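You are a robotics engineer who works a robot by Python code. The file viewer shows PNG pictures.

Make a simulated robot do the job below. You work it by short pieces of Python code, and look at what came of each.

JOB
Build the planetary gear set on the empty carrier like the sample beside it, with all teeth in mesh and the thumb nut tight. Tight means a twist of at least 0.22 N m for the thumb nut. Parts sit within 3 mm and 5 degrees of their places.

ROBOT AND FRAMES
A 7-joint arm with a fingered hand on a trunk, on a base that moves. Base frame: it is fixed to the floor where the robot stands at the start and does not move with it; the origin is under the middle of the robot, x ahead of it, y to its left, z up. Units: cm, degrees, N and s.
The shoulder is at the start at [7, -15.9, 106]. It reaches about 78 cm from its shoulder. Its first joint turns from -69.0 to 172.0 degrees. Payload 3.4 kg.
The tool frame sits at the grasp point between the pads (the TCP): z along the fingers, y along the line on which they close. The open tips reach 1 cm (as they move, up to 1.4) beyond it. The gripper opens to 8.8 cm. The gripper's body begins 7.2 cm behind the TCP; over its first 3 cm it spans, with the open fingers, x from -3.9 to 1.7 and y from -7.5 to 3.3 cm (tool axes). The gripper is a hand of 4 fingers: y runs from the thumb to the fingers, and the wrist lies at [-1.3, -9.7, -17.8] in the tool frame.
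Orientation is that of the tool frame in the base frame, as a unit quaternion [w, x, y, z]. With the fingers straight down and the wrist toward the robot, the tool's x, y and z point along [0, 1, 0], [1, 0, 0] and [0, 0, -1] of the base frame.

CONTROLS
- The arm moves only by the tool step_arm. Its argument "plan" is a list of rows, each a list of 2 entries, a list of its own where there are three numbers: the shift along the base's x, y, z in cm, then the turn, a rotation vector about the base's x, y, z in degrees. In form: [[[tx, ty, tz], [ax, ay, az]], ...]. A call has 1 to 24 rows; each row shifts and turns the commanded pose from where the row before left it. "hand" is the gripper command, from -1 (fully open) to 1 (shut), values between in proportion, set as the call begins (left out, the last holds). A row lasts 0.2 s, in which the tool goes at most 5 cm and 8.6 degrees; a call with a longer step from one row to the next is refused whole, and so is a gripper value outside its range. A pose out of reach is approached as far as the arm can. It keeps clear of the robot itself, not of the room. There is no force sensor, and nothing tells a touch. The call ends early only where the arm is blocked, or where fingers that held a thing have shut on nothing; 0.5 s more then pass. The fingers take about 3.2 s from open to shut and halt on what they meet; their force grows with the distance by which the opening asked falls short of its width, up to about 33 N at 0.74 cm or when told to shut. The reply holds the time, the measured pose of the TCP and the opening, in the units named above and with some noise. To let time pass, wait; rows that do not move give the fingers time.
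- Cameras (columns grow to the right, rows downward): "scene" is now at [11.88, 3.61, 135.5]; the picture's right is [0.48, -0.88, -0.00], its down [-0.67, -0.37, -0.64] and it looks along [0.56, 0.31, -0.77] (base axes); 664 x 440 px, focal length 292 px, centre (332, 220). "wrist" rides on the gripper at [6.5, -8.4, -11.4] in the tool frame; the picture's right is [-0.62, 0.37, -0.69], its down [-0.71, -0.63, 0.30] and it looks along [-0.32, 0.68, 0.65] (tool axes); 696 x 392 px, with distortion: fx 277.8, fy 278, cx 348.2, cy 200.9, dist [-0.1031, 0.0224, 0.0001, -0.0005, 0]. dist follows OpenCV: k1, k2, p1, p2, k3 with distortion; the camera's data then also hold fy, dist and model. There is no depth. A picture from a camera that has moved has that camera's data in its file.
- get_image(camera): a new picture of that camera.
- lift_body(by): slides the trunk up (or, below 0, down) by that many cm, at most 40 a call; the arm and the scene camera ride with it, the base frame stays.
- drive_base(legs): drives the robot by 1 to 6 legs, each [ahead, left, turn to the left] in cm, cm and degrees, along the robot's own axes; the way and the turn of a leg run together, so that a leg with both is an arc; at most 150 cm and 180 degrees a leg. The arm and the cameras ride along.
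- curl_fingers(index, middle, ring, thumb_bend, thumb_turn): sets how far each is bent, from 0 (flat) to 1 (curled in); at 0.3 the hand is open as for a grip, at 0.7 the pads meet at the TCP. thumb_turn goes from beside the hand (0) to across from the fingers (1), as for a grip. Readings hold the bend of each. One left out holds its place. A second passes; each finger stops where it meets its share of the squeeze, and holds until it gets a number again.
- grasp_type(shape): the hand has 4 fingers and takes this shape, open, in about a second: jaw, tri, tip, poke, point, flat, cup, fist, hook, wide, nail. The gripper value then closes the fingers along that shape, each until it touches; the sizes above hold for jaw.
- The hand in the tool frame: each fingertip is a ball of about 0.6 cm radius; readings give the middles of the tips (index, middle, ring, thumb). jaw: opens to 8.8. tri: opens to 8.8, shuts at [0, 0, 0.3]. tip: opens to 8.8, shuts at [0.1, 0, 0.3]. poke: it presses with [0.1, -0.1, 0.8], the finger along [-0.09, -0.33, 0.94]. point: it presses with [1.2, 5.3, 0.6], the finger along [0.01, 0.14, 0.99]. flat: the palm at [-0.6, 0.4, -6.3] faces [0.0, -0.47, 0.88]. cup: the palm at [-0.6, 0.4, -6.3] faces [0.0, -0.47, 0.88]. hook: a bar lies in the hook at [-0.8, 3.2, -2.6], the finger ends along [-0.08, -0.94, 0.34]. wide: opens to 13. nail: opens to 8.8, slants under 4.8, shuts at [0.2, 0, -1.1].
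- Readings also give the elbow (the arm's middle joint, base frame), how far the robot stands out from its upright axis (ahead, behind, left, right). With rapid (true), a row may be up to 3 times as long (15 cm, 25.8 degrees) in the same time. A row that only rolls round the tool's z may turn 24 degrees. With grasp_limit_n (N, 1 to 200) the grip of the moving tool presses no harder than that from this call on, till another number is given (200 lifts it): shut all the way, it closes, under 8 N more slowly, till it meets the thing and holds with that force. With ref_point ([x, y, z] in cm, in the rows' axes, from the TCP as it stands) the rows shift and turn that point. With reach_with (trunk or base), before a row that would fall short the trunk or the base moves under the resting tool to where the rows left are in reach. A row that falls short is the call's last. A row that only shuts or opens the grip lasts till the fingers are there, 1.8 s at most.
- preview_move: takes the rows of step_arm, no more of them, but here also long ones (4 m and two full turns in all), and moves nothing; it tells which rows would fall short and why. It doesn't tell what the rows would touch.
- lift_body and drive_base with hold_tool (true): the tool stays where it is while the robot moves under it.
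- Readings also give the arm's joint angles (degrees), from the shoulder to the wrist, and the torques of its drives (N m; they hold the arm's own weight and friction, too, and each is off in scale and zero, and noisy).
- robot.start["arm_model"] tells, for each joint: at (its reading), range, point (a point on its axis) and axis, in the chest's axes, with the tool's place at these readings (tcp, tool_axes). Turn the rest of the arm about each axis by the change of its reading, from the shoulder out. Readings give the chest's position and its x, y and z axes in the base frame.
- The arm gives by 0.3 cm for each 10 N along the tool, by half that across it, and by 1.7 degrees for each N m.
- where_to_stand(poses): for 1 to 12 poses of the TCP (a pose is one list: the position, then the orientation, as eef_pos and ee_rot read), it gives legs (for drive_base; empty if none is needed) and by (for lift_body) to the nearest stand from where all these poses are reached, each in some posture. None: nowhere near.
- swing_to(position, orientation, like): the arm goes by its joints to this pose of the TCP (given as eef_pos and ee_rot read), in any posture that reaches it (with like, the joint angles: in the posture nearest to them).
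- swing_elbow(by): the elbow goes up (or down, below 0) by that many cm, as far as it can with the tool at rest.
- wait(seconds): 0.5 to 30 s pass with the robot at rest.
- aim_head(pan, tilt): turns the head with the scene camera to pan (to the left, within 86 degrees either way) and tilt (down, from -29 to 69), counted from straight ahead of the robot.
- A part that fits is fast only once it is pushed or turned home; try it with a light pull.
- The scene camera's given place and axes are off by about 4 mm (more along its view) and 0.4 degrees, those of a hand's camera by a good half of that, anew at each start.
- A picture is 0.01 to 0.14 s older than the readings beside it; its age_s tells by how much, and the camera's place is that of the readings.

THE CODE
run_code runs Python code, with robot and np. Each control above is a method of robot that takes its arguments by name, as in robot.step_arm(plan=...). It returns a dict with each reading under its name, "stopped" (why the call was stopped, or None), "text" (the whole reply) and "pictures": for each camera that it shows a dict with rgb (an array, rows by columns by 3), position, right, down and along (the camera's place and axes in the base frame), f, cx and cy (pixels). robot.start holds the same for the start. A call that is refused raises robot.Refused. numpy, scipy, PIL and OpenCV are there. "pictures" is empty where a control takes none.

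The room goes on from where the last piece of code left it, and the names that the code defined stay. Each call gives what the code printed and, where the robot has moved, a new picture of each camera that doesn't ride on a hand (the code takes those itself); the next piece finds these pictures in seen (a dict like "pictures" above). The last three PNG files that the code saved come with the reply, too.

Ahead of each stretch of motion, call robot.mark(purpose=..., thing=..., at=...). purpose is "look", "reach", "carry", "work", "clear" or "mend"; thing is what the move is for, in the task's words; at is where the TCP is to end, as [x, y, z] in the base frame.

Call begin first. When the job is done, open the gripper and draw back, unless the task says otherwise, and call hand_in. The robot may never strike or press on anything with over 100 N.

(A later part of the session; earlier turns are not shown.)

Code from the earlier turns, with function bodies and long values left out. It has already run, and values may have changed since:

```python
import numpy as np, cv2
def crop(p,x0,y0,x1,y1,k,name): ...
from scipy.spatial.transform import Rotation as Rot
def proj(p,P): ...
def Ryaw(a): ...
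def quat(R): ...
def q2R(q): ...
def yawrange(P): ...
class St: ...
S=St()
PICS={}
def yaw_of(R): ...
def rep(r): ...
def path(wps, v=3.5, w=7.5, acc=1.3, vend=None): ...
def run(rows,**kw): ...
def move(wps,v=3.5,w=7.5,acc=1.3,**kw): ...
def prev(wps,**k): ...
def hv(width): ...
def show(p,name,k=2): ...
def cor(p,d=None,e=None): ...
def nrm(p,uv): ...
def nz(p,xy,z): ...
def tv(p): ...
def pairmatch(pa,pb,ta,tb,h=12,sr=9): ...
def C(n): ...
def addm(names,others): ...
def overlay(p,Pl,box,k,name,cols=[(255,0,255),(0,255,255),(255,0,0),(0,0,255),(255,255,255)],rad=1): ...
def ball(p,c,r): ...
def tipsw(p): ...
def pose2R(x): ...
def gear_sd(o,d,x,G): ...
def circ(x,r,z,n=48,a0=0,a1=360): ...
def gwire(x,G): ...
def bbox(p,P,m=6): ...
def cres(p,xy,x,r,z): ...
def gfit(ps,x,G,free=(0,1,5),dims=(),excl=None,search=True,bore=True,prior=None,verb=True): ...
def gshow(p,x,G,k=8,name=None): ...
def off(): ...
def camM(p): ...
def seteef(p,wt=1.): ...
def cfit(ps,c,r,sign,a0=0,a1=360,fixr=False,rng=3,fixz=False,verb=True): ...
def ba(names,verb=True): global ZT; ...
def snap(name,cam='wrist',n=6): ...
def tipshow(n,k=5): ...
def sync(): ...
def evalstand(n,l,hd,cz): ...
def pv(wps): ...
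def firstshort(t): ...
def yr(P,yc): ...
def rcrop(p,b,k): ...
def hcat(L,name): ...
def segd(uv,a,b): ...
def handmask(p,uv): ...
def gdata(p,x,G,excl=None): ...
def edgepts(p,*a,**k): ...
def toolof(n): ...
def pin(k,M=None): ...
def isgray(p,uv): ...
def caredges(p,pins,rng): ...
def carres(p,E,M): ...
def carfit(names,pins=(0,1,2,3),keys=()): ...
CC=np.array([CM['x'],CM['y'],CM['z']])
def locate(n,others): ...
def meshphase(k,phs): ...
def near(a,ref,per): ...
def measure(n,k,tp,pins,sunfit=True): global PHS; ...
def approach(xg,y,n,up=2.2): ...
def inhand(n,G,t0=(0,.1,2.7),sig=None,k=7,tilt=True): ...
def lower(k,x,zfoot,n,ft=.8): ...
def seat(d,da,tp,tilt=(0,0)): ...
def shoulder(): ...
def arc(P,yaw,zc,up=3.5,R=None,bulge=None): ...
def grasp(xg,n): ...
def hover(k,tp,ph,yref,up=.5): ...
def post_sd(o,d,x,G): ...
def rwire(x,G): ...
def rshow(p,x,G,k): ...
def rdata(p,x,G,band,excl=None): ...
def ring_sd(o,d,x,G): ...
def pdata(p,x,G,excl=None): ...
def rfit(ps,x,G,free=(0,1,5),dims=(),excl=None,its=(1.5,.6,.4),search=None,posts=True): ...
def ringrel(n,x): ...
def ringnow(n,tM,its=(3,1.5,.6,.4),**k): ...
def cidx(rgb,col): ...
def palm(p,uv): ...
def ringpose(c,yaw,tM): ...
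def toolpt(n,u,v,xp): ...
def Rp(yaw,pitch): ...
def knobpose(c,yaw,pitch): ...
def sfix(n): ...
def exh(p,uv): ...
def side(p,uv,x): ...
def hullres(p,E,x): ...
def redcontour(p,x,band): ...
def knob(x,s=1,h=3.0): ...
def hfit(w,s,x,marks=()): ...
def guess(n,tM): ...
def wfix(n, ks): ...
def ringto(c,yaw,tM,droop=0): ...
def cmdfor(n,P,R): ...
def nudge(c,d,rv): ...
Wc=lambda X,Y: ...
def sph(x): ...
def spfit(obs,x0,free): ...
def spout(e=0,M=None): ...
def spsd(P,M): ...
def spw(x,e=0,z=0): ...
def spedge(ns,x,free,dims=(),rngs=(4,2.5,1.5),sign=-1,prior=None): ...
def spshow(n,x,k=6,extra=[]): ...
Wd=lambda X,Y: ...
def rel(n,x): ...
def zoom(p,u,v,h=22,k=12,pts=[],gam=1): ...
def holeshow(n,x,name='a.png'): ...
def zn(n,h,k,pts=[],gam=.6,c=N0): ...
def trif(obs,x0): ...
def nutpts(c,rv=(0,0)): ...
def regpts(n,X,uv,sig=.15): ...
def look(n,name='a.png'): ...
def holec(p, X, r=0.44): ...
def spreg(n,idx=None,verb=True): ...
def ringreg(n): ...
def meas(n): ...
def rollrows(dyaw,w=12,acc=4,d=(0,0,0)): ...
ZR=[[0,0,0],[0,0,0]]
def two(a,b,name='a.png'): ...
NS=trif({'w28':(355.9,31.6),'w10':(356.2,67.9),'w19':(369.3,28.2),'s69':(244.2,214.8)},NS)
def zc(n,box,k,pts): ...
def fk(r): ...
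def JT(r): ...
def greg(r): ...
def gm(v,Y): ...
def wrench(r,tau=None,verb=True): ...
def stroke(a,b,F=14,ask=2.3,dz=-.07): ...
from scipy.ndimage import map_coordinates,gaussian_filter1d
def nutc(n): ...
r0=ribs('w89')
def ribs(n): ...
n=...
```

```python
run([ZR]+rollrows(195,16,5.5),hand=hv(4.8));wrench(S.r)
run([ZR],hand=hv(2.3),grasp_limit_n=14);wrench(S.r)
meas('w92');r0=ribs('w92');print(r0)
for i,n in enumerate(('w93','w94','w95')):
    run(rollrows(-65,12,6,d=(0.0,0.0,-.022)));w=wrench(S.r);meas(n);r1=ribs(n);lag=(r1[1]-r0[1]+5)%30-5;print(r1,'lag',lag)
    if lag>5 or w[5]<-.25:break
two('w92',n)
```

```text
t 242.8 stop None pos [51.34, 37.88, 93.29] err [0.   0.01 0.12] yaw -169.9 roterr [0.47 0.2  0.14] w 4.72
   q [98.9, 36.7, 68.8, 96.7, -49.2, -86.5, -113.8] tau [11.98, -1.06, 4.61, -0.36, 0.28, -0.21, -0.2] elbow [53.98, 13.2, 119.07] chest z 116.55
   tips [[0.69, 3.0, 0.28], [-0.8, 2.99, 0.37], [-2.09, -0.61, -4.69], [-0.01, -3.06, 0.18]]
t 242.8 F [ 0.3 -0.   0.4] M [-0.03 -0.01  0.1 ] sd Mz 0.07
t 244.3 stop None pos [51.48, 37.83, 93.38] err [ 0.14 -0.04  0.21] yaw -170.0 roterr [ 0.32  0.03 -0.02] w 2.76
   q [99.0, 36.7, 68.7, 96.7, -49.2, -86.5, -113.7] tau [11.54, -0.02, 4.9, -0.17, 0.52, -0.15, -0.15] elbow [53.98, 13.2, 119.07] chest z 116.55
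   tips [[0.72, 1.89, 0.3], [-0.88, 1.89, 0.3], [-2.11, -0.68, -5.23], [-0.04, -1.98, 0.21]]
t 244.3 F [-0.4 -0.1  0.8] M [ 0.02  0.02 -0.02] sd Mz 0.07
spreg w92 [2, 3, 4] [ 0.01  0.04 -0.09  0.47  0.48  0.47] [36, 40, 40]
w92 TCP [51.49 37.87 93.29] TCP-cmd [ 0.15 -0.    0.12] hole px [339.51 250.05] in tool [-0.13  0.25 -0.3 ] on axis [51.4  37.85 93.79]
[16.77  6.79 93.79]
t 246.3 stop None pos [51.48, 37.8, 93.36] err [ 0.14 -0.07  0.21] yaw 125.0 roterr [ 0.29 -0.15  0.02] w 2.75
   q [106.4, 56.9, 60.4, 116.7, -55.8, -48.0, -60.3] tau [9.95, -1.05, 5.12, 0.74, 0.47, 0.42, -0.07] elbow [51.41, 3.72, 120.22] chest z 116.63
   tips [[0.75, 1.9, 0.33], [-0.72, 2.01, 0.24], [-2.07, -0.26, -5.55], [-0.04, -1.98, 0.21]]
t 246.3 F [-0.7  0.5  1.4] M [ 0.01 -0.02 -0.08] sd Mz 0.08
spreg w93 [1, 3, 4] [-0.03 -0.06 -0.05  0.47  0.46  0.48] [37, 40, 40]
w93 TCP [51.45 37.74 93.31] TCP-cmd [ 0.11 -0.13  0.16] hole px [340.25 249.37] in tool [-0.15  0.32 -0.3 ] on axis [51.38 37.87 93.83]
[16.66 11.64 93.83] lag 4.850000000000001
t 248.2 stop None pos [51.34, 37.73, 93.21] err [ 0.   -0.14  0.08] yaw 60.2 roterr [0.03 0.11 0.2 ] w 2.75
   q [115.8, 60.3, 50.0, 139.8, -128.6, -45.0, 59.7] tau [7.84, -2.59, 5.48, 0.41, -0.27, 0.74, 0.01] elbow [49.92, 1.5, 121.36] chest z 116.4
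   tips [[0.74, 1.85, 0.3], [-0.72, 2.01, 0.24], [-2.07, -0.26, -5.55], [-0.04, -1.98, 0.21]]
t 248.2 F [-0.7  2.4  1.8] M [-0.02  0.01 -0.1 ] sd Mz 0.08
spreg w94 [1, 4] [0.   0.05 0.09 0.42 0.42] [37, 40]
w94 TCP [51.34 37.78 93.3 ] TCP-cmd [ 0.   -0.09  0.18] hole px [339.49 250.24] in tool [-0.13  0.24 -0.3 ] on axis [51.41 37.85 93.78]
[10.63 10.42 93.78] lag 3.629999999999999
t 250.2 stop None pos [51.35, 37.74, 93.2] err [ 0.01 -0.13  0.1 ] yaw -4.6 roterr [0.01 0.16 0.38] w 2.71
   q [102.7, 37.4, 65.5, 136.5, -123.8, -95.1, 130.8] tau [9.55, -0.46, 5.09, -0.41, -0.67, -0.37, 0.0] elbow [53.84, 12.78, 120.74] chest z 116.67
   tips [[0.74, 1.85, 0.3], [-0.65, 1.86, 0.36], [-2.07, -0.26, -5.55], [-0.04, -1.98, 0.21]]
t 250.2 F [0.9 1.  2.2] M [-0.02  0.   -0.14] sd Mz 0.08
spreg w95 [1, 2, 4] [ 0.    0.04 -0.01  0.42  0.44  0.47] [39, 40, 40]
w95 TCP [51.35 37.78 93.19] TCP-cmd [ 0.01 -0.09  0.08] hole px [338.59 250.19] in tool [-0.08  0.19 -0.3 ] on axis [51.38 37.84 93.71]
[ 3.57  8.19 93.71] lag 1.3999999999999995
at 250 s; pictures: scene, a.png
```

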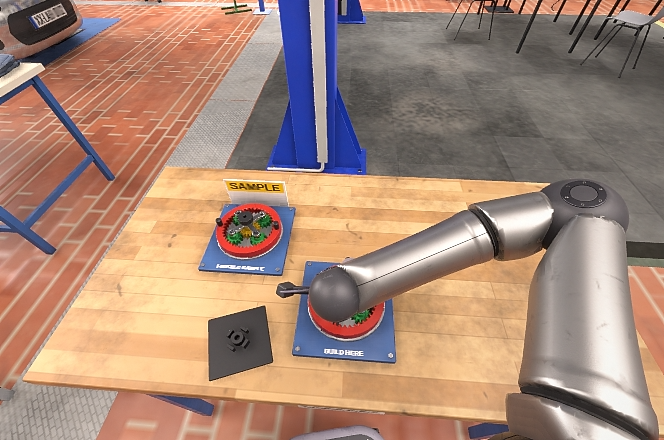

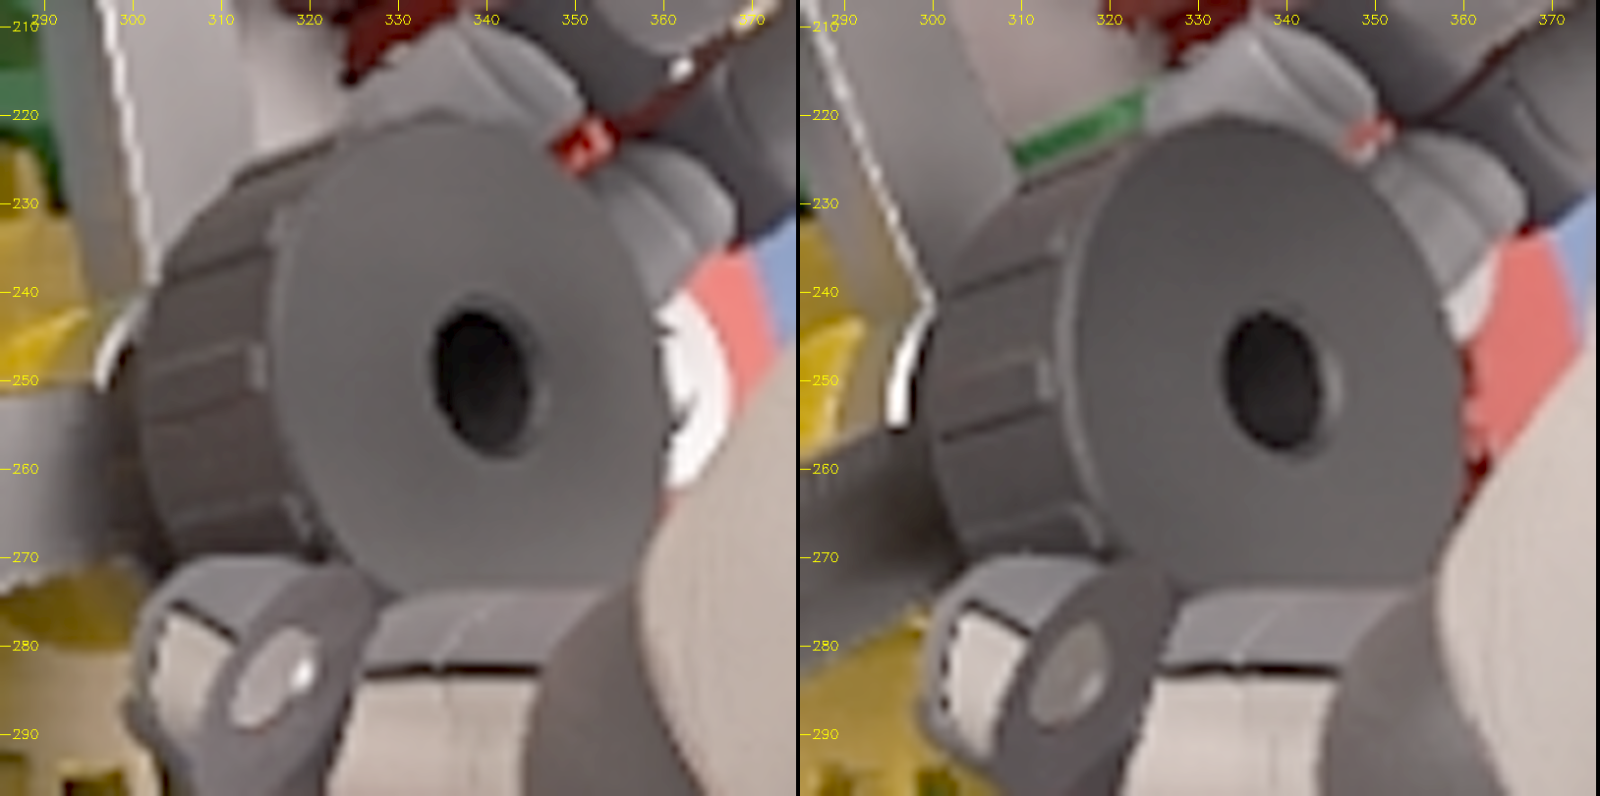

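```python
run([ZR]+rollrows(195,16,5.5,d=(0,-.02,0)),hand=hv(4.8));wrench(S.r)
run([ZR],hand=hv(2.3),grasp_limit_n=14);wrench(S.r)
meas('w96');r0=ribs('w96');print(r0)
for i,n in enumerate(('w97','w98','w99')):
    run(rollrows(-65,12,6,d=(0.0,0.0,-.022)));w=wrench(S.r);meas(n);r1=ribs(n);lag=(r1[1]-r0[1]+5)%30-5;print(r1,'lag',lag)
    if lag>6 or w[5]<-.24:break
two('w96',n)
```

```text
t 254.8 stop None pos [51.45, 37.83, 93.31] err [ 0.11 -0.02  0.21] yaw -169.9 roterr [0.07 0.09 0.14] w 4.76
   q [100.4, 35.8, 66.7, 96.4, -48.1, -85.8, -114.4] tau [11.89, -0.69, 4.37, -0.49, 0.32, -0.18, -0.18] elbow [54.05, 13.67, 119.98] chest z 116.36
   tips [[0.68, 2.89, 0.26], [-0.66, 2.87, 0.26], [-2.16, -0.6, -4.69], [0.04, -3.14, 0.22]]
t 254.8 F [ 0.2 -0.1  0.1] M [-0.01  0.01  0.05] sd Mz 0.07
t 256.0 stop None pos [51.43, 37.77, 93.27] err [ 0.09 -0.08  0.17] yaw -169.9 roterr [0.07 0.09 0.14] w 2.77
   q [100.3, 35.8, 66.7, 96.3, -48.1, -85.8, -114.6] tau [12.07, -0.43, 5.25, -0.15, 0.3, -0.09, -0.09] elbow [54.35, 13.47, 119.63] chest z 116.36
   tips [[0.84, 1.97, 0.26], [-0.62, 2.01, 0.29], [-2.04, -0.62, -5.09], [-0.04, -2.05, 0.2]]
t 256.0 F [0.5 0.3 1.1] M [-0.02 -0.03 -0.03] sd Mz 0.07
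spreg w96 [2, 3, 4] [ 0.12  0.09 -0.08  0.48  0.48  0.48] [36, 40, 40]
w96 TCP [51.55 37.86 93.19] TCP-cmd [0.21 0.01 0.09] hole px [340.28 249.1 ] in tool [-0.14  0.33 -0.3 ] on axis [51.39 37.83 93.72]
[ 3.59 23.45 93.72]
t 258.4 stop None pos [51.36, 37.7, 93.26] err [ 0.02 -0.15  0.18] yaw 125.4 roterr [0.29 0.21 0.38] w 2.61
   q [107.7, 56.4, 58.7, 116.5, -54.3, -47.5, -61.4] tau [9.21, -1.06, 5.48, 0.08, 0.47, 0.25, -0.09] elbow [51.13, 3.81, 120.75] chest z 116.48
   tips [[0.83, 1.93, 0.28], [-0.66, 1.96, 0.35], [-2.15, -0.35, -5.55], [-0.04, -2.05, 0.2]]
t 258.4 F [-0.3 -0.3  2. ] M [ 0.01  0.01 -0.04] sd Mz 0.08
spreg w97 [1, 3, 4] [ 0.06  0.02 -0.02  0.46  0.45  0.48] [34, 40, 40]
w97 TCP [51.42 37.72 93.24] TCP-cmd [ 0.08 -0.13  0.16] hole px [340.58 249.77] in tool [-0.18  0.32 -0.3 ] on axis [51.37 37.87 93.76]
[ 2.25 26.86 93.78] lag 3.41
t 260.3 stop None pos [51.34, 37.69, 93.24] err [ 0.   -0.16  0.18] yaw 60.2 roterr [0.  0.  0.2] w 2.61
   q [118.3, 59.2, 47.0, 139.7, -129.4, -43.6, 61.3] tau [7.67, -2.27, 4.59, 0.46, -0.29, 0.26, -0.03] elbow [49.75, 1.96, 122.31] chest z 116.43
   tips [[0.83, 1.93, 0.28], [-0.66, 1.96, 0.35], [-2.15, -0.35, -5.55], [0.14, -1.96, 0.2]]
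t 260.3 F [-0.2  0.1  1.4] M [-0.01 -0.02 -0.13] sd Mz 0.08
spreg w98 [1, 4] [ 0.05  0.04 -0.    0.42  0.41] [40, 38]
w98 TCP [51.39 37.73 93.24] TCP-cmd [ 0.05 -0.12  0.18] hole px [338.99 249.55] in tool [-0.08  0.25 -0.3 ] on axis [51.42 37.84 93.71]
[24.46 24.26 93.71] lag 0.8100000000000023
t 262.3 stop None pos [51.33, 37.83, 93.27] err [-0.01 -0.02  0.23] yaw -4.8 roterr [-0.07  0.25  0.22] w 2.67
   q [106.0, 36.2, 62.8, 136.4, -122.0, -92.8, 132.1] tau [9.88, -0.1, 4.56, -0.79, -0.58, -0.72, -0.04] elbow [53.78, 13.32, 122.02] chest z 116.47
   tips [[0.83, 1.93, 0.28], [-0.77, 1.92, 0.27], [-2.15, -0.35, -5.55], [-0.13, -2.05, 0.25]]
t 262.3 F [ 1.8 -0.6  2.5] M [-0.02  0.01 -0.13] sd Mz 0.08
spreg w99 [1, 2, 4] [ 0.06  0.02 -0.21  0.41  0.45  0.45] [36, 40, 40]
w99 TCP [51.39 37.85 93.06] TCP-cmd [ 0.05 -0.    0.02] hole px [339.63 251.31] in tool [-0.17  0.19 -0.3 ] on axis [51.38 37.84 93.62]
[19.97 24.75 93.62] lag 1.3000000000000007
at 262 s; pictures: scene, a.png
```

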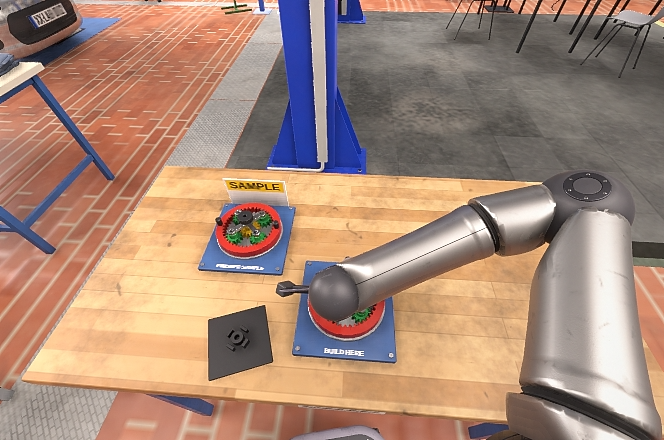

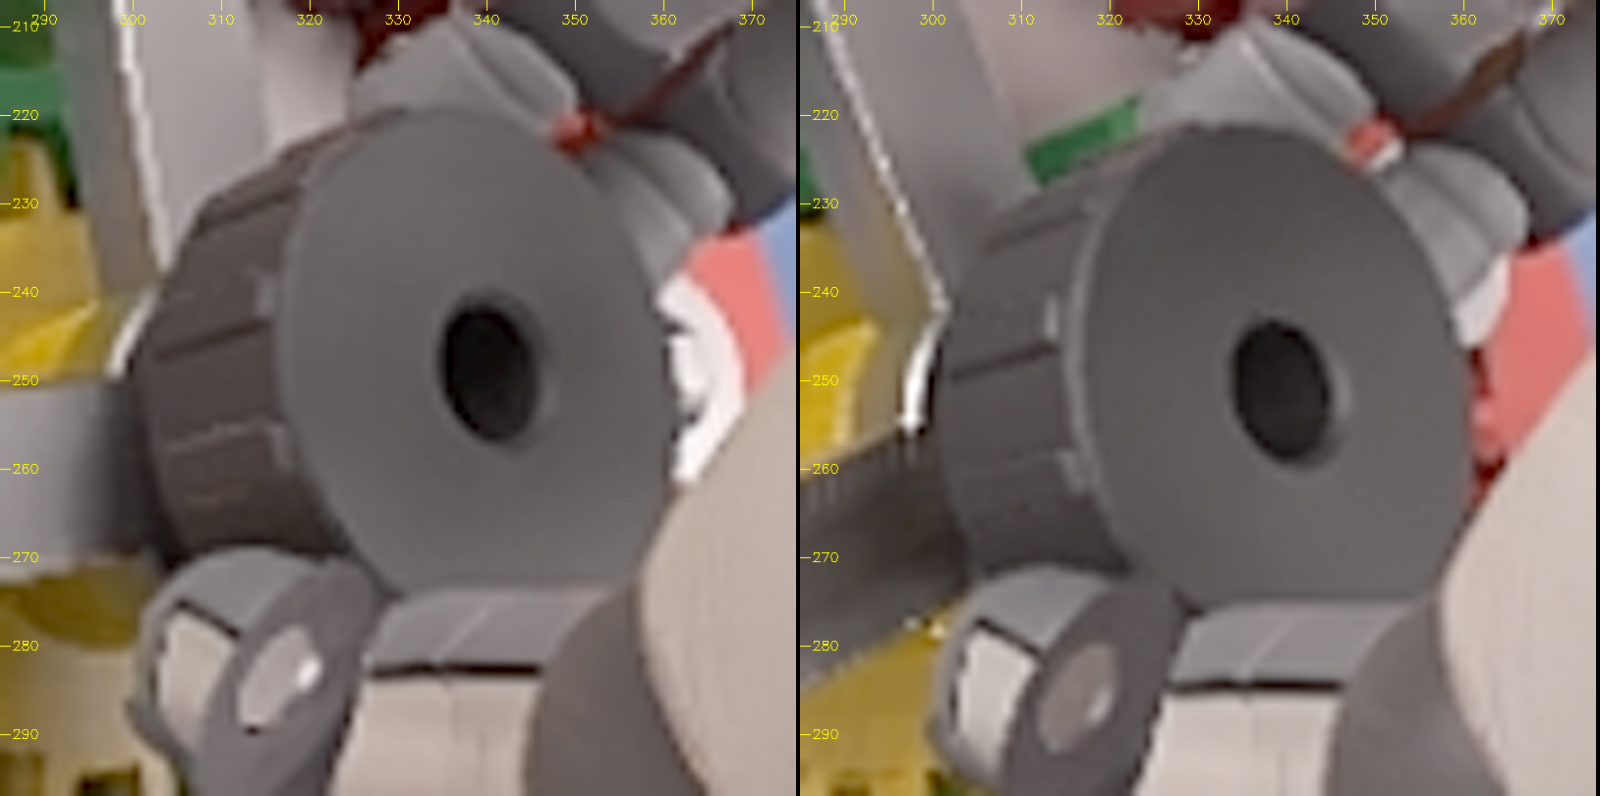

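```python
run([ZR]+rollrows(195,16,5.5,d=(0,.02,0.04)),hand=hv(4.8));wrench(S.r)
run([ZR],hand=hv(2.3),grasp_limit_n=14);wrench(S.r)
meas('w100');r0=ribs('w100');print(r0)
for i,n in enumerate(('w101','w102','w103')):
    run(rollrows(-65,12,6,d=(0.0,0.0,-.022)));w=wrench(S.r);meas(n);r1=ribs(n);lag=(r1[1]-r0[1]+5)%30-5;print(r1,'lag',lag)
    if lag>6 or w[5]<-.22:break
two('w100',n)
```

```text
t 266.9 stop None pos [51.36, 37.82, 93.21] err [ 0.02 -0.05  0.13] yaw -169.9 roterr [0.38 0.28 0.14] w 4.7
   q [101.9, 35.4, 64.5, 96.3, -46.6, -84.7, -115.8] tau [11.96, -0.82, 4.58, -0.17, 0.39, -0.1, -0.13] elbow [54.17, 13.54, 120.11] chest z 116.56
   tips [[0.83, 3.02, 0.21], [-0.79, 2.94, 0.35], [-2.09, -0.63, -4.68], [-0.11, -3.08, 0.22]]
t 266.9 F [-0.2  0.2  0.2] M [-0.01 -0.02 -0.01] sd Mz 0.07
t 268.6 stop None pos [51.32, 37.83, 93.24] err [-0.02 -0.04  0.16] yaw -170.0 roterr [ 0.38  0.28 -0.02] w 2.73
   q [101.9, 35.4, 64.5, 96.4, -46.5, -84.6, -115.6] tau [11.99, -0.3, 4.79, -0.15, 0.34, -0.11, -0.16] elbow [54.19, 13.5, 120.41] chest z 116.56
   tips [[0.73, 1.85, 0.29], [-0.83, 1.89, 0.32], [-2.07, -0.59, -5.01], [0.01, -1.98, 0.19]]
t 268.6 F [0.2 0.2 0.5] M [ 0.   -0.01  0.02] sd Mz 0.07
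spreg w100 [2, 3, 4] [ 0.15  0.06 -0.03  0.47  0.48  0.48] [36, 40, 40]
w100 TCP [51.47 37.89 93.21] TCP-cmd [0.13 0.02 0.14] hole px [338.21 249.96] in tool [-0.05  0.19 -0.3 ] on axis [51.4  37.84 93.65]
[18.5   8.52 93.65]
t 270.6 stop None pos [51.31, 37.79, 93.24] err [-0.03 -0.08  0.18] yaw 125.4 roterr [ 0.14 -0.07  0.38] w 2.66
   q [111.8, 54.7, 54.0, 116.4, -51.2, -45.7, -63.4] tau [10.3, -1.12, 5.05, -0.14, 0.23, 0.51, -0.1] elbow [51.41, 4.13, 121.35] chest z 116.45
   tips [[0.78, 1.94, 0.21], [-0.83, 1.89, 0.32], [-2.18, -0.42, -5.54], [0.01, -1.98, 0.19]]
t 270.6 F [0.9 0.4 1.2] M [ 0.01 -0.02 -0.09] sd Mz 0.08
spreg w101 [1, 3, 4] [ 0.13 -0.02 -0.01  0.47  0.47  0.48] [37, 39, 40]
w101 TCP [51.44 37.77 93.23] TCP-cmd [ 0.1  -0.1   0.17] hole px [339.17 250.02] in tool [-0.1   0.23 -0.3 ] on axis [51.38 37.87 93.69]
[20.34 14.96 93.69] lag 6.440000000000001
at 271 s; pictures: scene, a.png
```

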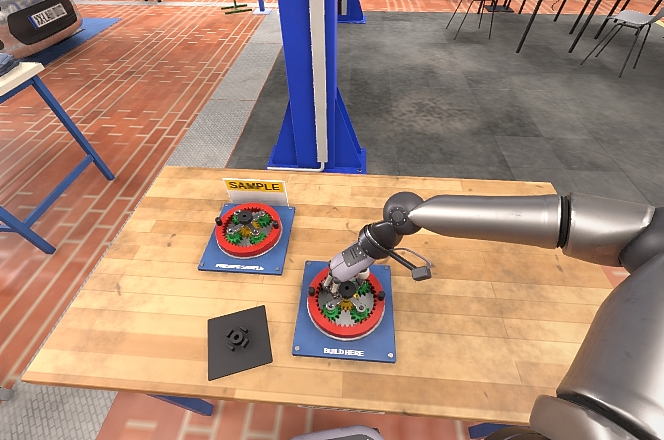

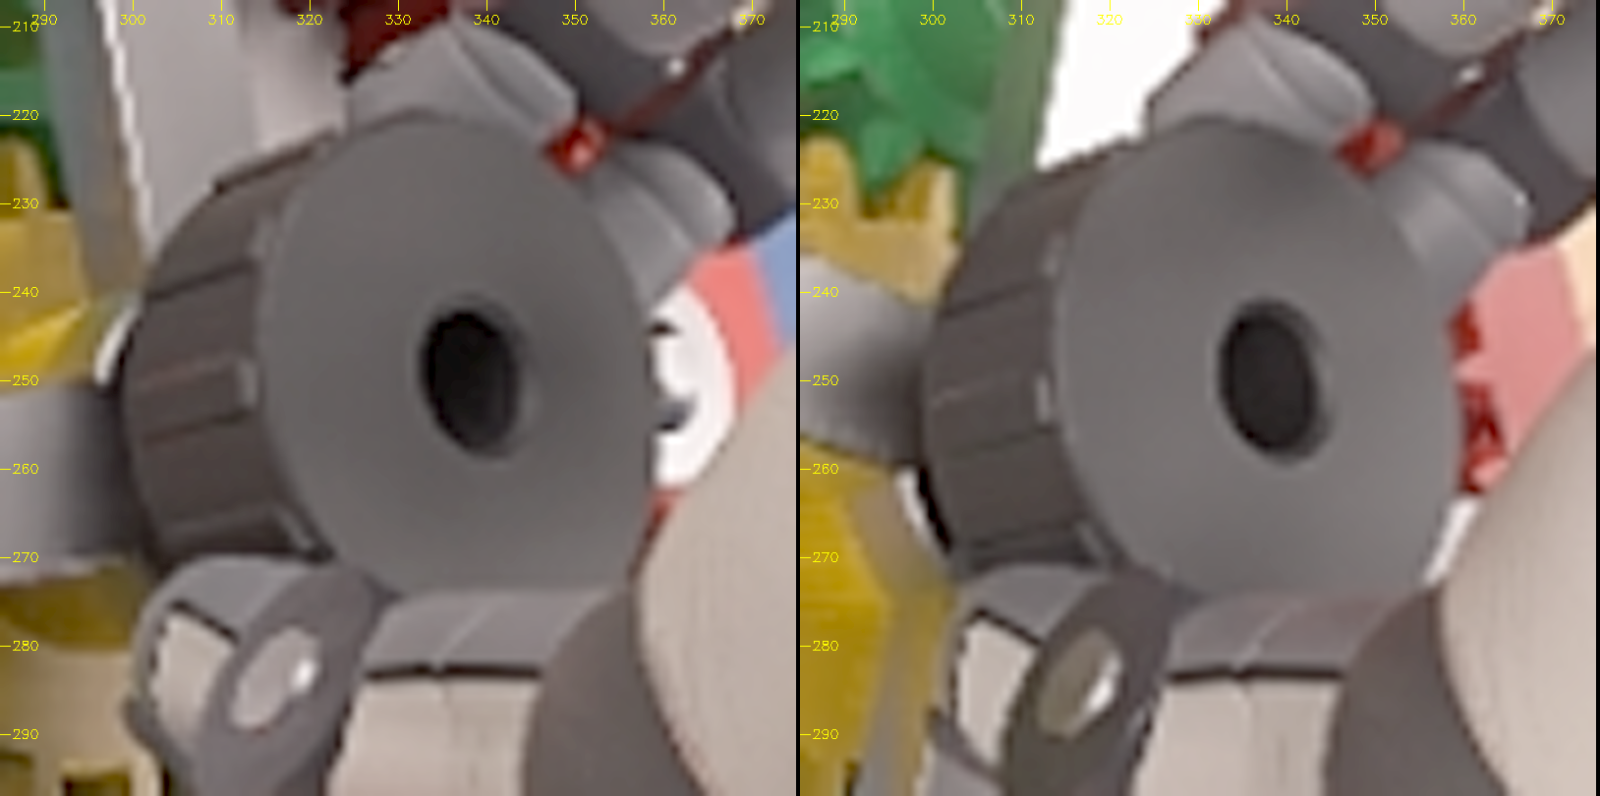

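```python
for i,n in enumerate(('w102','w103','w104')):
    run(rollrows(-43,12,6,d=(0.0,0.0,-.015)));w=wrench(S.r);meas(n);r1=ribs(n);lag=(r1[1]-r0[1]+5)%30-5;print(r1,'lag',lag)
    if lag>8 or lag<-1 or w[5]<-.22:break
two('w100',n)
```

```text
t 272.2 stop None pos [51.31, 37.77, 93.21] err [-0.03 -0.1   0.17] yaw 82.4 roterr [-0.03 -0.46  0.43] w 2.63
   q [131.6, 52.4, 31.3, 133.3, -104.4, -21.5, 24.0] tau [7.36, -2.13, 3.48, -0.49, -0.17, 0.42, -0.13] elbow [49.1, 3.28, 126.87] chest z 116.41
   tips [[0.78, 1.94, 0.21], [-0.83, 1.89, 0.32], [-2.14, -0.24, -5.46], [0.01, -1.98, 0.19]]
t 272.2 F [ 0.9  1.4 -2.4] M [ 0.02 -0.   -0.05] sd Mz 0.08
spreg w102 [1, 3, 4] [ 0.15  0.01 -0.03  0.43  0.42  0.43] [40, 35, 40]
w102 TCP [51.46 37.78 93.18] TCP-cmd [ 0.12 -0.09  0.14] hole px [337.96 250.11] in tool [-0.04  0.17 -0.3 ] on axis [51.42 37.85 93.62]
[ 6.79 14.35 93.62] lag 5.83
t 273.8 stop None pos [51.26, 37.79, 93.24] err [-0.08 -0.08  0.21] yaw 39.7 roterr [0.   0.   0.69] w 2.65
   q [116.7, 52.0, 48.9, 142.5, -136.7, -59.5, 90.8] tau [7.78, -1.31, 3.78, -0.42, -0.3, -0.4, 0.03] elbow [51.06, 4.71, 123.47] chest z 116.41
   tips [[0.78, 1.94, 0.21], [-0.83, 1.89, 0.32], [-2.14, -0.24, -5.46], [-0.16, -1.99, 0.22]]
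t 273.8 F [ 1.1 -0.9  0.2] M [-0.01 -0.   -0.28] sd Mz 0.07
spreg w103 [1, 2, 4] [0.03 0.07 0.01 0.42 0.4  0.42] [40, 36, 39]
w103 TCP [51.29 37.86 93.25] TCP-cmd [-0.05 -0.01  0.23] hole px [339.13 251.28] in tool [-0.14  0.17 -0.3 ] on axis [51.41 37.86 93.65]
[29.54 19.85 93.65] lag 11.330000000000002
at 274 s; pictures: scene, a.png
```

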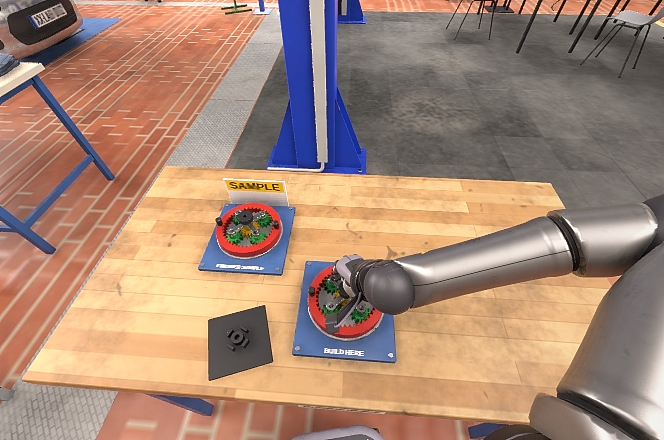

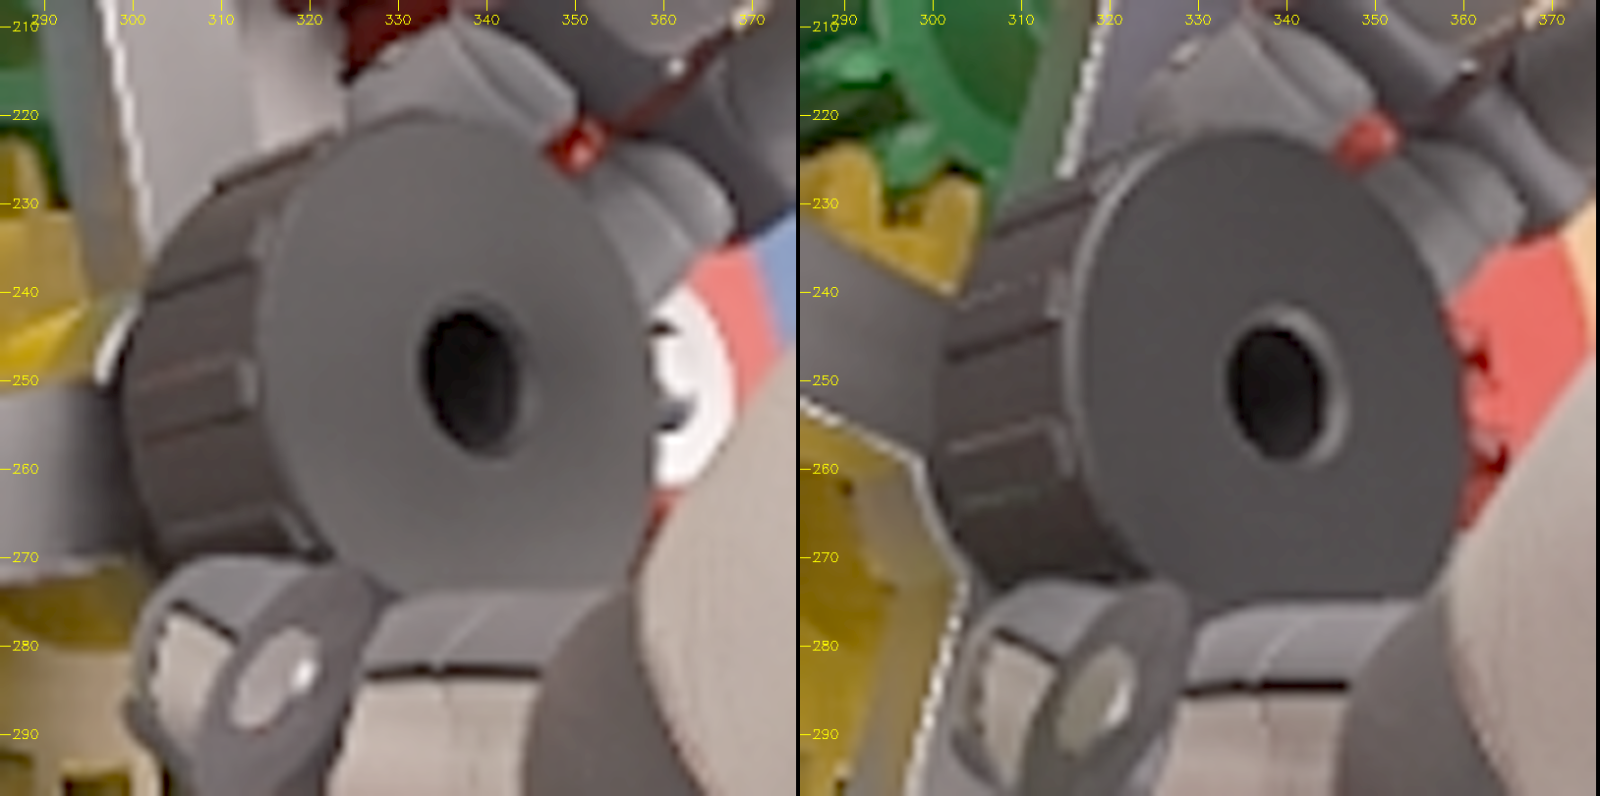

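```python
robot.mark(purpose='work',thing='thumb nut: tighten',at=[51.35,37.85,93.2])
run(rollrows(-20,6,3),hand=hv(1.9),grasp_limit_n=22);n='w104';w=wrench(S.r);meas(n);r1=ribs(n);lag=(r1[1]-r0[1]+5)%30-5;print(r1,'lag',lag)
two('w103',n)
```

```text
t 275.4 stop None pos [51.27, 37.78, 93.25] err [-0.07 -0.09  0.22] yaw 20.0 roterr [ 0.12 -0.23  0.95] w 2.38
   q [113.3, 43.9, 53.6, 141.9, -133.2, -75.4, 112.2] tau [8.99, -0.54, 4.01, -0.84, -0.53, -0.72, 0.17] elbow [52.4, 8.78, 123.51] chest z 116.41
   tips [[0.75, 1.78, 0.28], [-0.83, 1.89, 0.32], [-2.14, -0.24, -5.46], [-0.3, -1.99, 0.17]]
t 275.4 F [ 1.9 -0.5  1.7] M [-0.01 -0.01 -0.41] sd Mz 0.07
spreg w104 [1, 2, 4] [ 0.07  0.07 -0.08  0.43  0.42  0.45] [36, 31, 40]
w104 TCP [51.34 37.85 93.17] TCP-cmd [ 0.   -0.02  0.14] hole px [338.84 250.87] in tool [-0.11  0.18 -0.3 ] on axis [51.4  37.85 93.62]
[15.83 25.88 93.62] lag 17.36
at 275 s; pictures: scene, a.png
```

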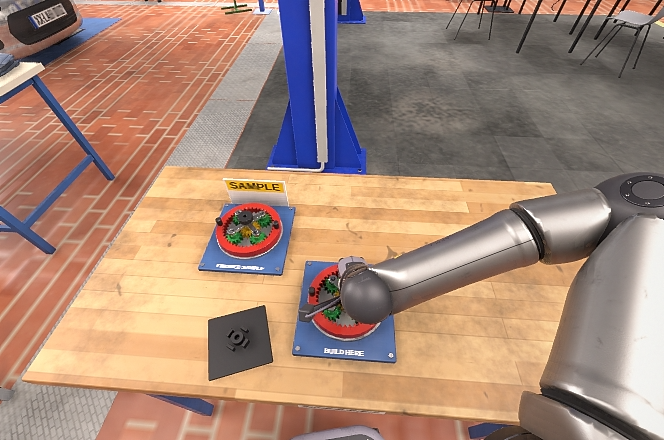

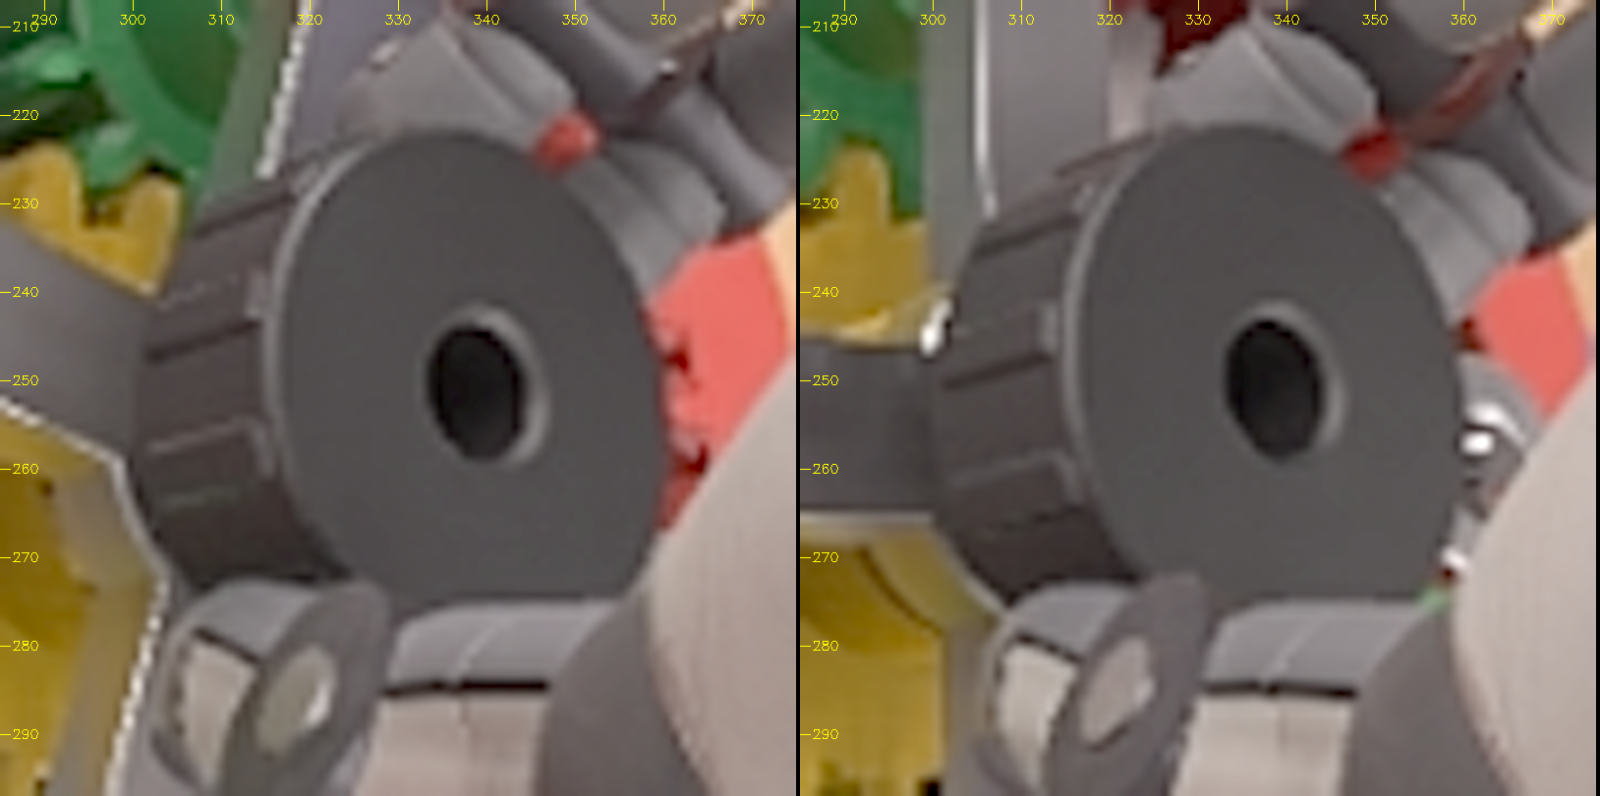

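```python
run(rollrows(-8,4,2));n='w105';WS=[wrench(S.r)];meas(n);r1=ribs(n);print(r1)
YE=[Rot.from_matrix(q2R(S.r['ee_rot'])@S.R.T).as_rotvec(degrees=True)[2]]
for i in range(2):
    r=robot.wait(seconds=.5);WS.append(wrench(r));YE.append(Rot.from_matrix(q2R(r['ee_rot'])@S.R.T).as_rotvec(degrees=True)[2]);print(r['joint torques'])
print(np.mean(WS,0),YE)
two('w104',n)
```

```text
t 276.6 stop None pos [51.29, 37.76, 93.25] err [-0.05 -0.11  0.22] yaw 12.0 roterr [ 0.18 -0.15  1.02] w 2.38
   q [112.2, 40.6, 55.5, 140.6, -129.6, -80.6, 119.7] tau [9.32, -0.8, 4.8, -1.03, -0.62, -0.46, 0.32] elbow [53.05, 10.38, 123.35] chest z 116.41
   tips [[0.75, 1.78, 0.28], [-0.83, 1.89, 0.32], [-2.14, -0.24, -5.46], [-0.3, -1.99, 0.17]]
t 276.6 F [1.1 1.5 2.2] M [-0.02 -0.01 -0.52] sd Mz 0.07
spreg w105 [1, 2, 4] [ 0.07  0.07 -0.11  0.42  0.44  0.45] [38, 38, 40]
w105 TCP [51.36 37.83 93.14] TCP-cmd [ 0.03 -0.04  0.12] hole px [338.31 250.65] in tool [-0.07  0.16 -0.3 ] on axis [51.4  37.85 93.59]
[11.08 29.06 93.59]
t 277.1 F [1.2 1.5 2. ] M [ 0.01  0.02 -0.45] sd Mz 0.07
[9.97, 0.11, 4.47, -0.86, -0.66, -0.33, 0.29]
t 277.6 F [1.1 1.7 2.1] M [ 0.    0.01 -0.45] sd Mz 0.07
[9.78, -0.02, 4.64, -0.85, -0.67, -0.32, 0.29]
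[ 1.15  1.56  2.08 -0.    0.01 -0.48] [np.float64(1.0180105567733193), np.float64(1.0180102172203733), np.float64(1.0180102172203733)]
at 278 s; pictures: scene, a.png
```

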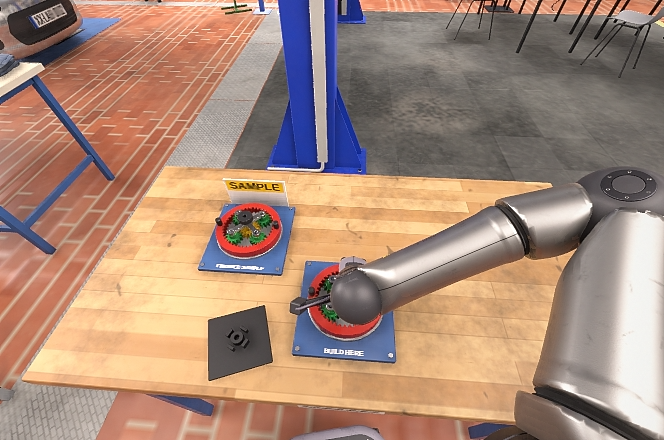

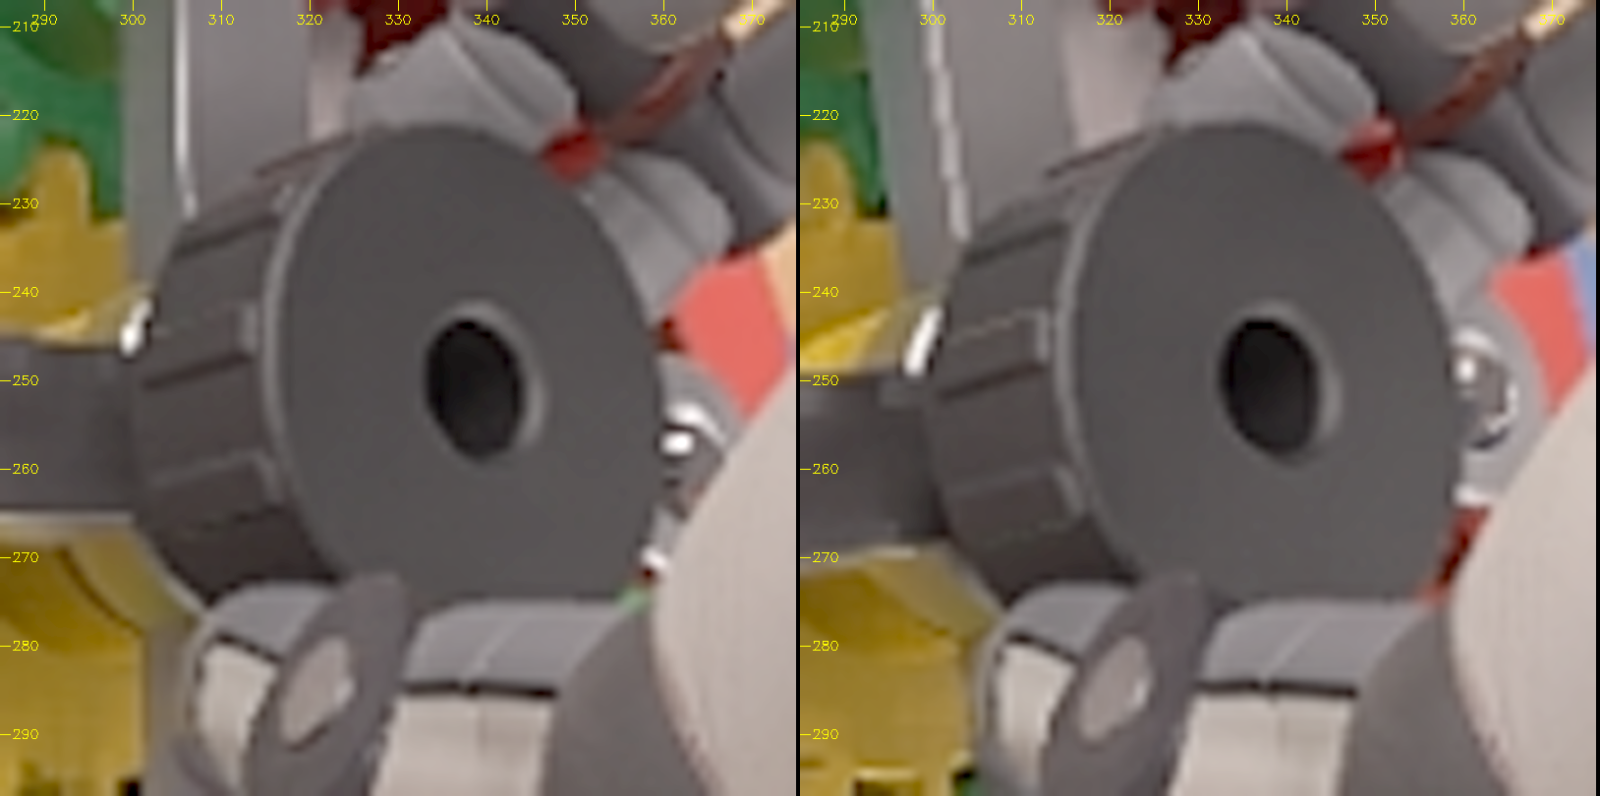

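```python
END=np.array([56.,22.,103.])
W=arc(END,70,103,4.0,bulge=0)
txt=pv(W[::2]+[W[-1]]);print(txt)
print(np.array([w[0] for w in W]).round(1))
if txt.startswith('every'):
    robot.mark(purpose='clear',thing='thumb nut and finished gear set',at=END.tolist())
    run([ZR],hand=hv(5.0));wrench(S.r);meas('w106');print(ribs('w106'))
    move(W,hand=-1)
    snap('w107');snap('s107','scene');sfix('s107')
    show(PICS['w107'],'a.png')
    hcat([zn('s107',50,8,c=np.r_[NS[:2],90],gam=1),zn('s107',50,8,c=CC+[0,0,2.5],gam=1)],'b.png')
    crop(PICS['w106'],130,130,430,392,4,'c.png')
```

```text
would fall short: row 3, 4, 5, 6, 7, 8, 9, 10 (row 3: joint 4 at its end (1 is at the shoulder); short by 5.2 cm and 18.0 degrees; another posture of the arm reaches the last pose; with reach_with the robot looks for a place from which the rows are in reach)
[[ 51.3  37.9  97. ]
 [ 51.5  37.5  99.6]
 [ 51.8  36.3 101.5]
 [ 52.4  34.3 102.6]
 [ 53.2  31.5 103. ]
 [ 53.3  31.1 103. ]
 [ 53.4  30.7 103. ]
 [ 53.6  30.3 103. ]
 [ 53.7  29.9 103. ]
 [ 53.8  29.5 103. ]
 [ 53.9  29.1 103. ]
 [ 54.   28.7 103. ]
 [ 54.1  28.3 103. ]
 [ 55.   25.6 103. ]
 [ 55.5  23.6 103. ]
 [ 55.9  22.4 103. ]
 [ 56.   22.  103. ]]
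at 278 s; pictures: scene
```

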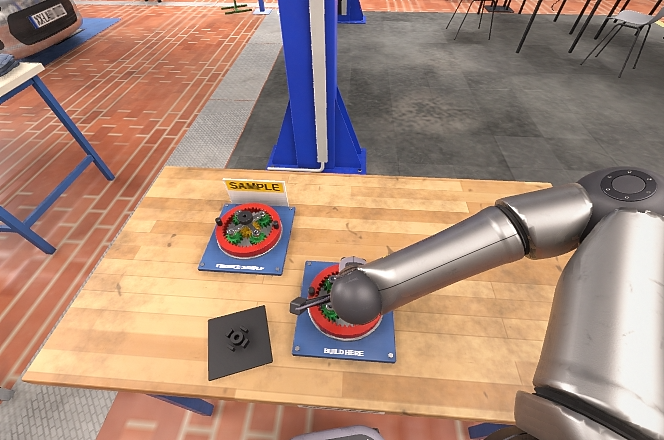

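```python
def bez(P1,P2,END,yaw,n=12):
    P0=S.P+[0,0,2.];y0=yaw_of(S.R);W=[(P0,Ryaw(y0))]
    for t in np.linspace(0,1,n+1)[1:]:
        W.append(((1-t)**3*P0+3*t*(1-t)**2*np.array(P1)+3*t*t*(1-t)*np.array(P2)+t**3*np.array(END),Ryaw(y0+(yaw-y0)*t**1.2)))
    return W
CAND=[([52,38,100],[60,36,101],[62,24,101],100),([53,38.5,99],[63,38,100],[63,24,100],110),([53,38.5,99],[64,38,100],[68,24,100],95)]
for c_ in CAND: print(c_,pv(bez(*c_))[:150])
```

```text
([52, 38, 100], [60, 36, 101], [62, 24, 101], 100) every row is in reach
([53, 38.5, 99], [63, 38, 100], [63, 24, 100], 110) every row is in reach
([53, 38.5, 99], [64, 38, 100], [68, 24, 100], 95) every row is in reach
at 278 s; pictures: scene
```

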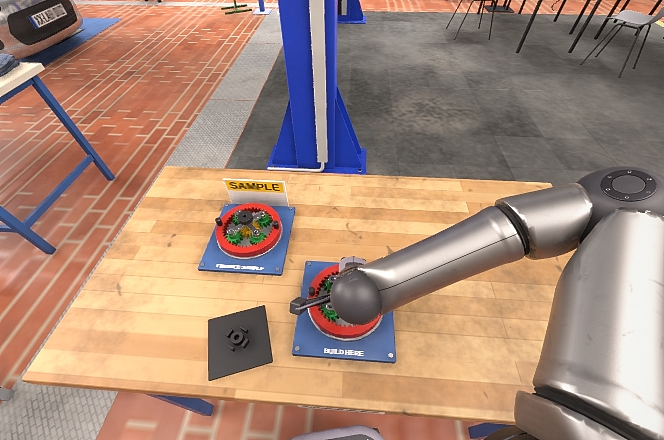

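```python
robot.mark(purpose='clear',thing='thumb nut and finished gear set',at=[62,24,101])
run([ZR],hand=hv(5.0));wrench(S.r);meas('w106');print(ribs('w106'))
move(bez(*CAND[0]),hand=-1)
snap('w107');snap('s107','scene');sfix('s107')
show(PICS['w107'],'a.png')
hcat([zn('s107',50,8,c=np.r_[NS[:2],90],gam=1),zn('s107',50,8,c=CC+[0,0,2.5],gam=1)],'b.png')
crop(PICS['w106'],130,130,430,392,4,'c.png')
```

```text
t 278.9 stop None pos [51.29, 37.89, 93.32] err [-0.05  0.02  0.29] yaw 11.2 roterr [ 0.09 -0.07  0.2 ] w 4.9
   q [112.1, 40.4, 55.8, 140.4, -129.1, -81.1, 120.3] tau [8.62, -0.86, 3.63, 0.08, -0.33, -0.13, -0.15] elbow [52.98, 10.51, 123.41] chest z 116.41
   tips [[0.86, 3.02, 0.28], [-0.66, 3.0, 0.32], [-2.08, -0.63, -4.83], [-0.01, -3.2, 0.21]]
t 278.9 F [ 0.1  0.  -0.3] M [-0.  0.  0.] sd Mz 0.07
spreg w106 [1, 2, 4] [ 0.12 -0.03 -0.13  0.42  0.43  0.45] [38, 38, 37]
w106 TCP [51.41 37.86 93.19] TCP-cmd [ 0.07 -0.01  0.17] hole px [337.99 252.02] in tool [-0.1   0.08 -0.3 ] on axis [51.39 37.83 93.62]
[12.31  1.11 93.62]
t 282.5 stop None pos [61.98, 23.97, 101.15] err [-0.02 -0.03  0.15] yaw 100.4 roterr [ 0.01 -0.11  0.44] w 8.82
   q [126.4, 80.6, 54.6, 107.4, -54.3, -66.6, -57.3] tau [7.38, -5.1, 5.55, -0.35, 0.37, 0.15, -0.2] elbow [43.89, -5.55, 119.12] chest z 116.53
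   tips [[0.69, 4.96, 0.22], [-0.72, 4.96, 0.33], [-2.08, -0.58, -4.67], [0.04, -5.02, 0.15]]
sfix [-0.03  0.01 -0.02 -0.03 -0.   -0.  ] 1278
at 283 s; pictures: scene, a.png, b.png, c.png
```

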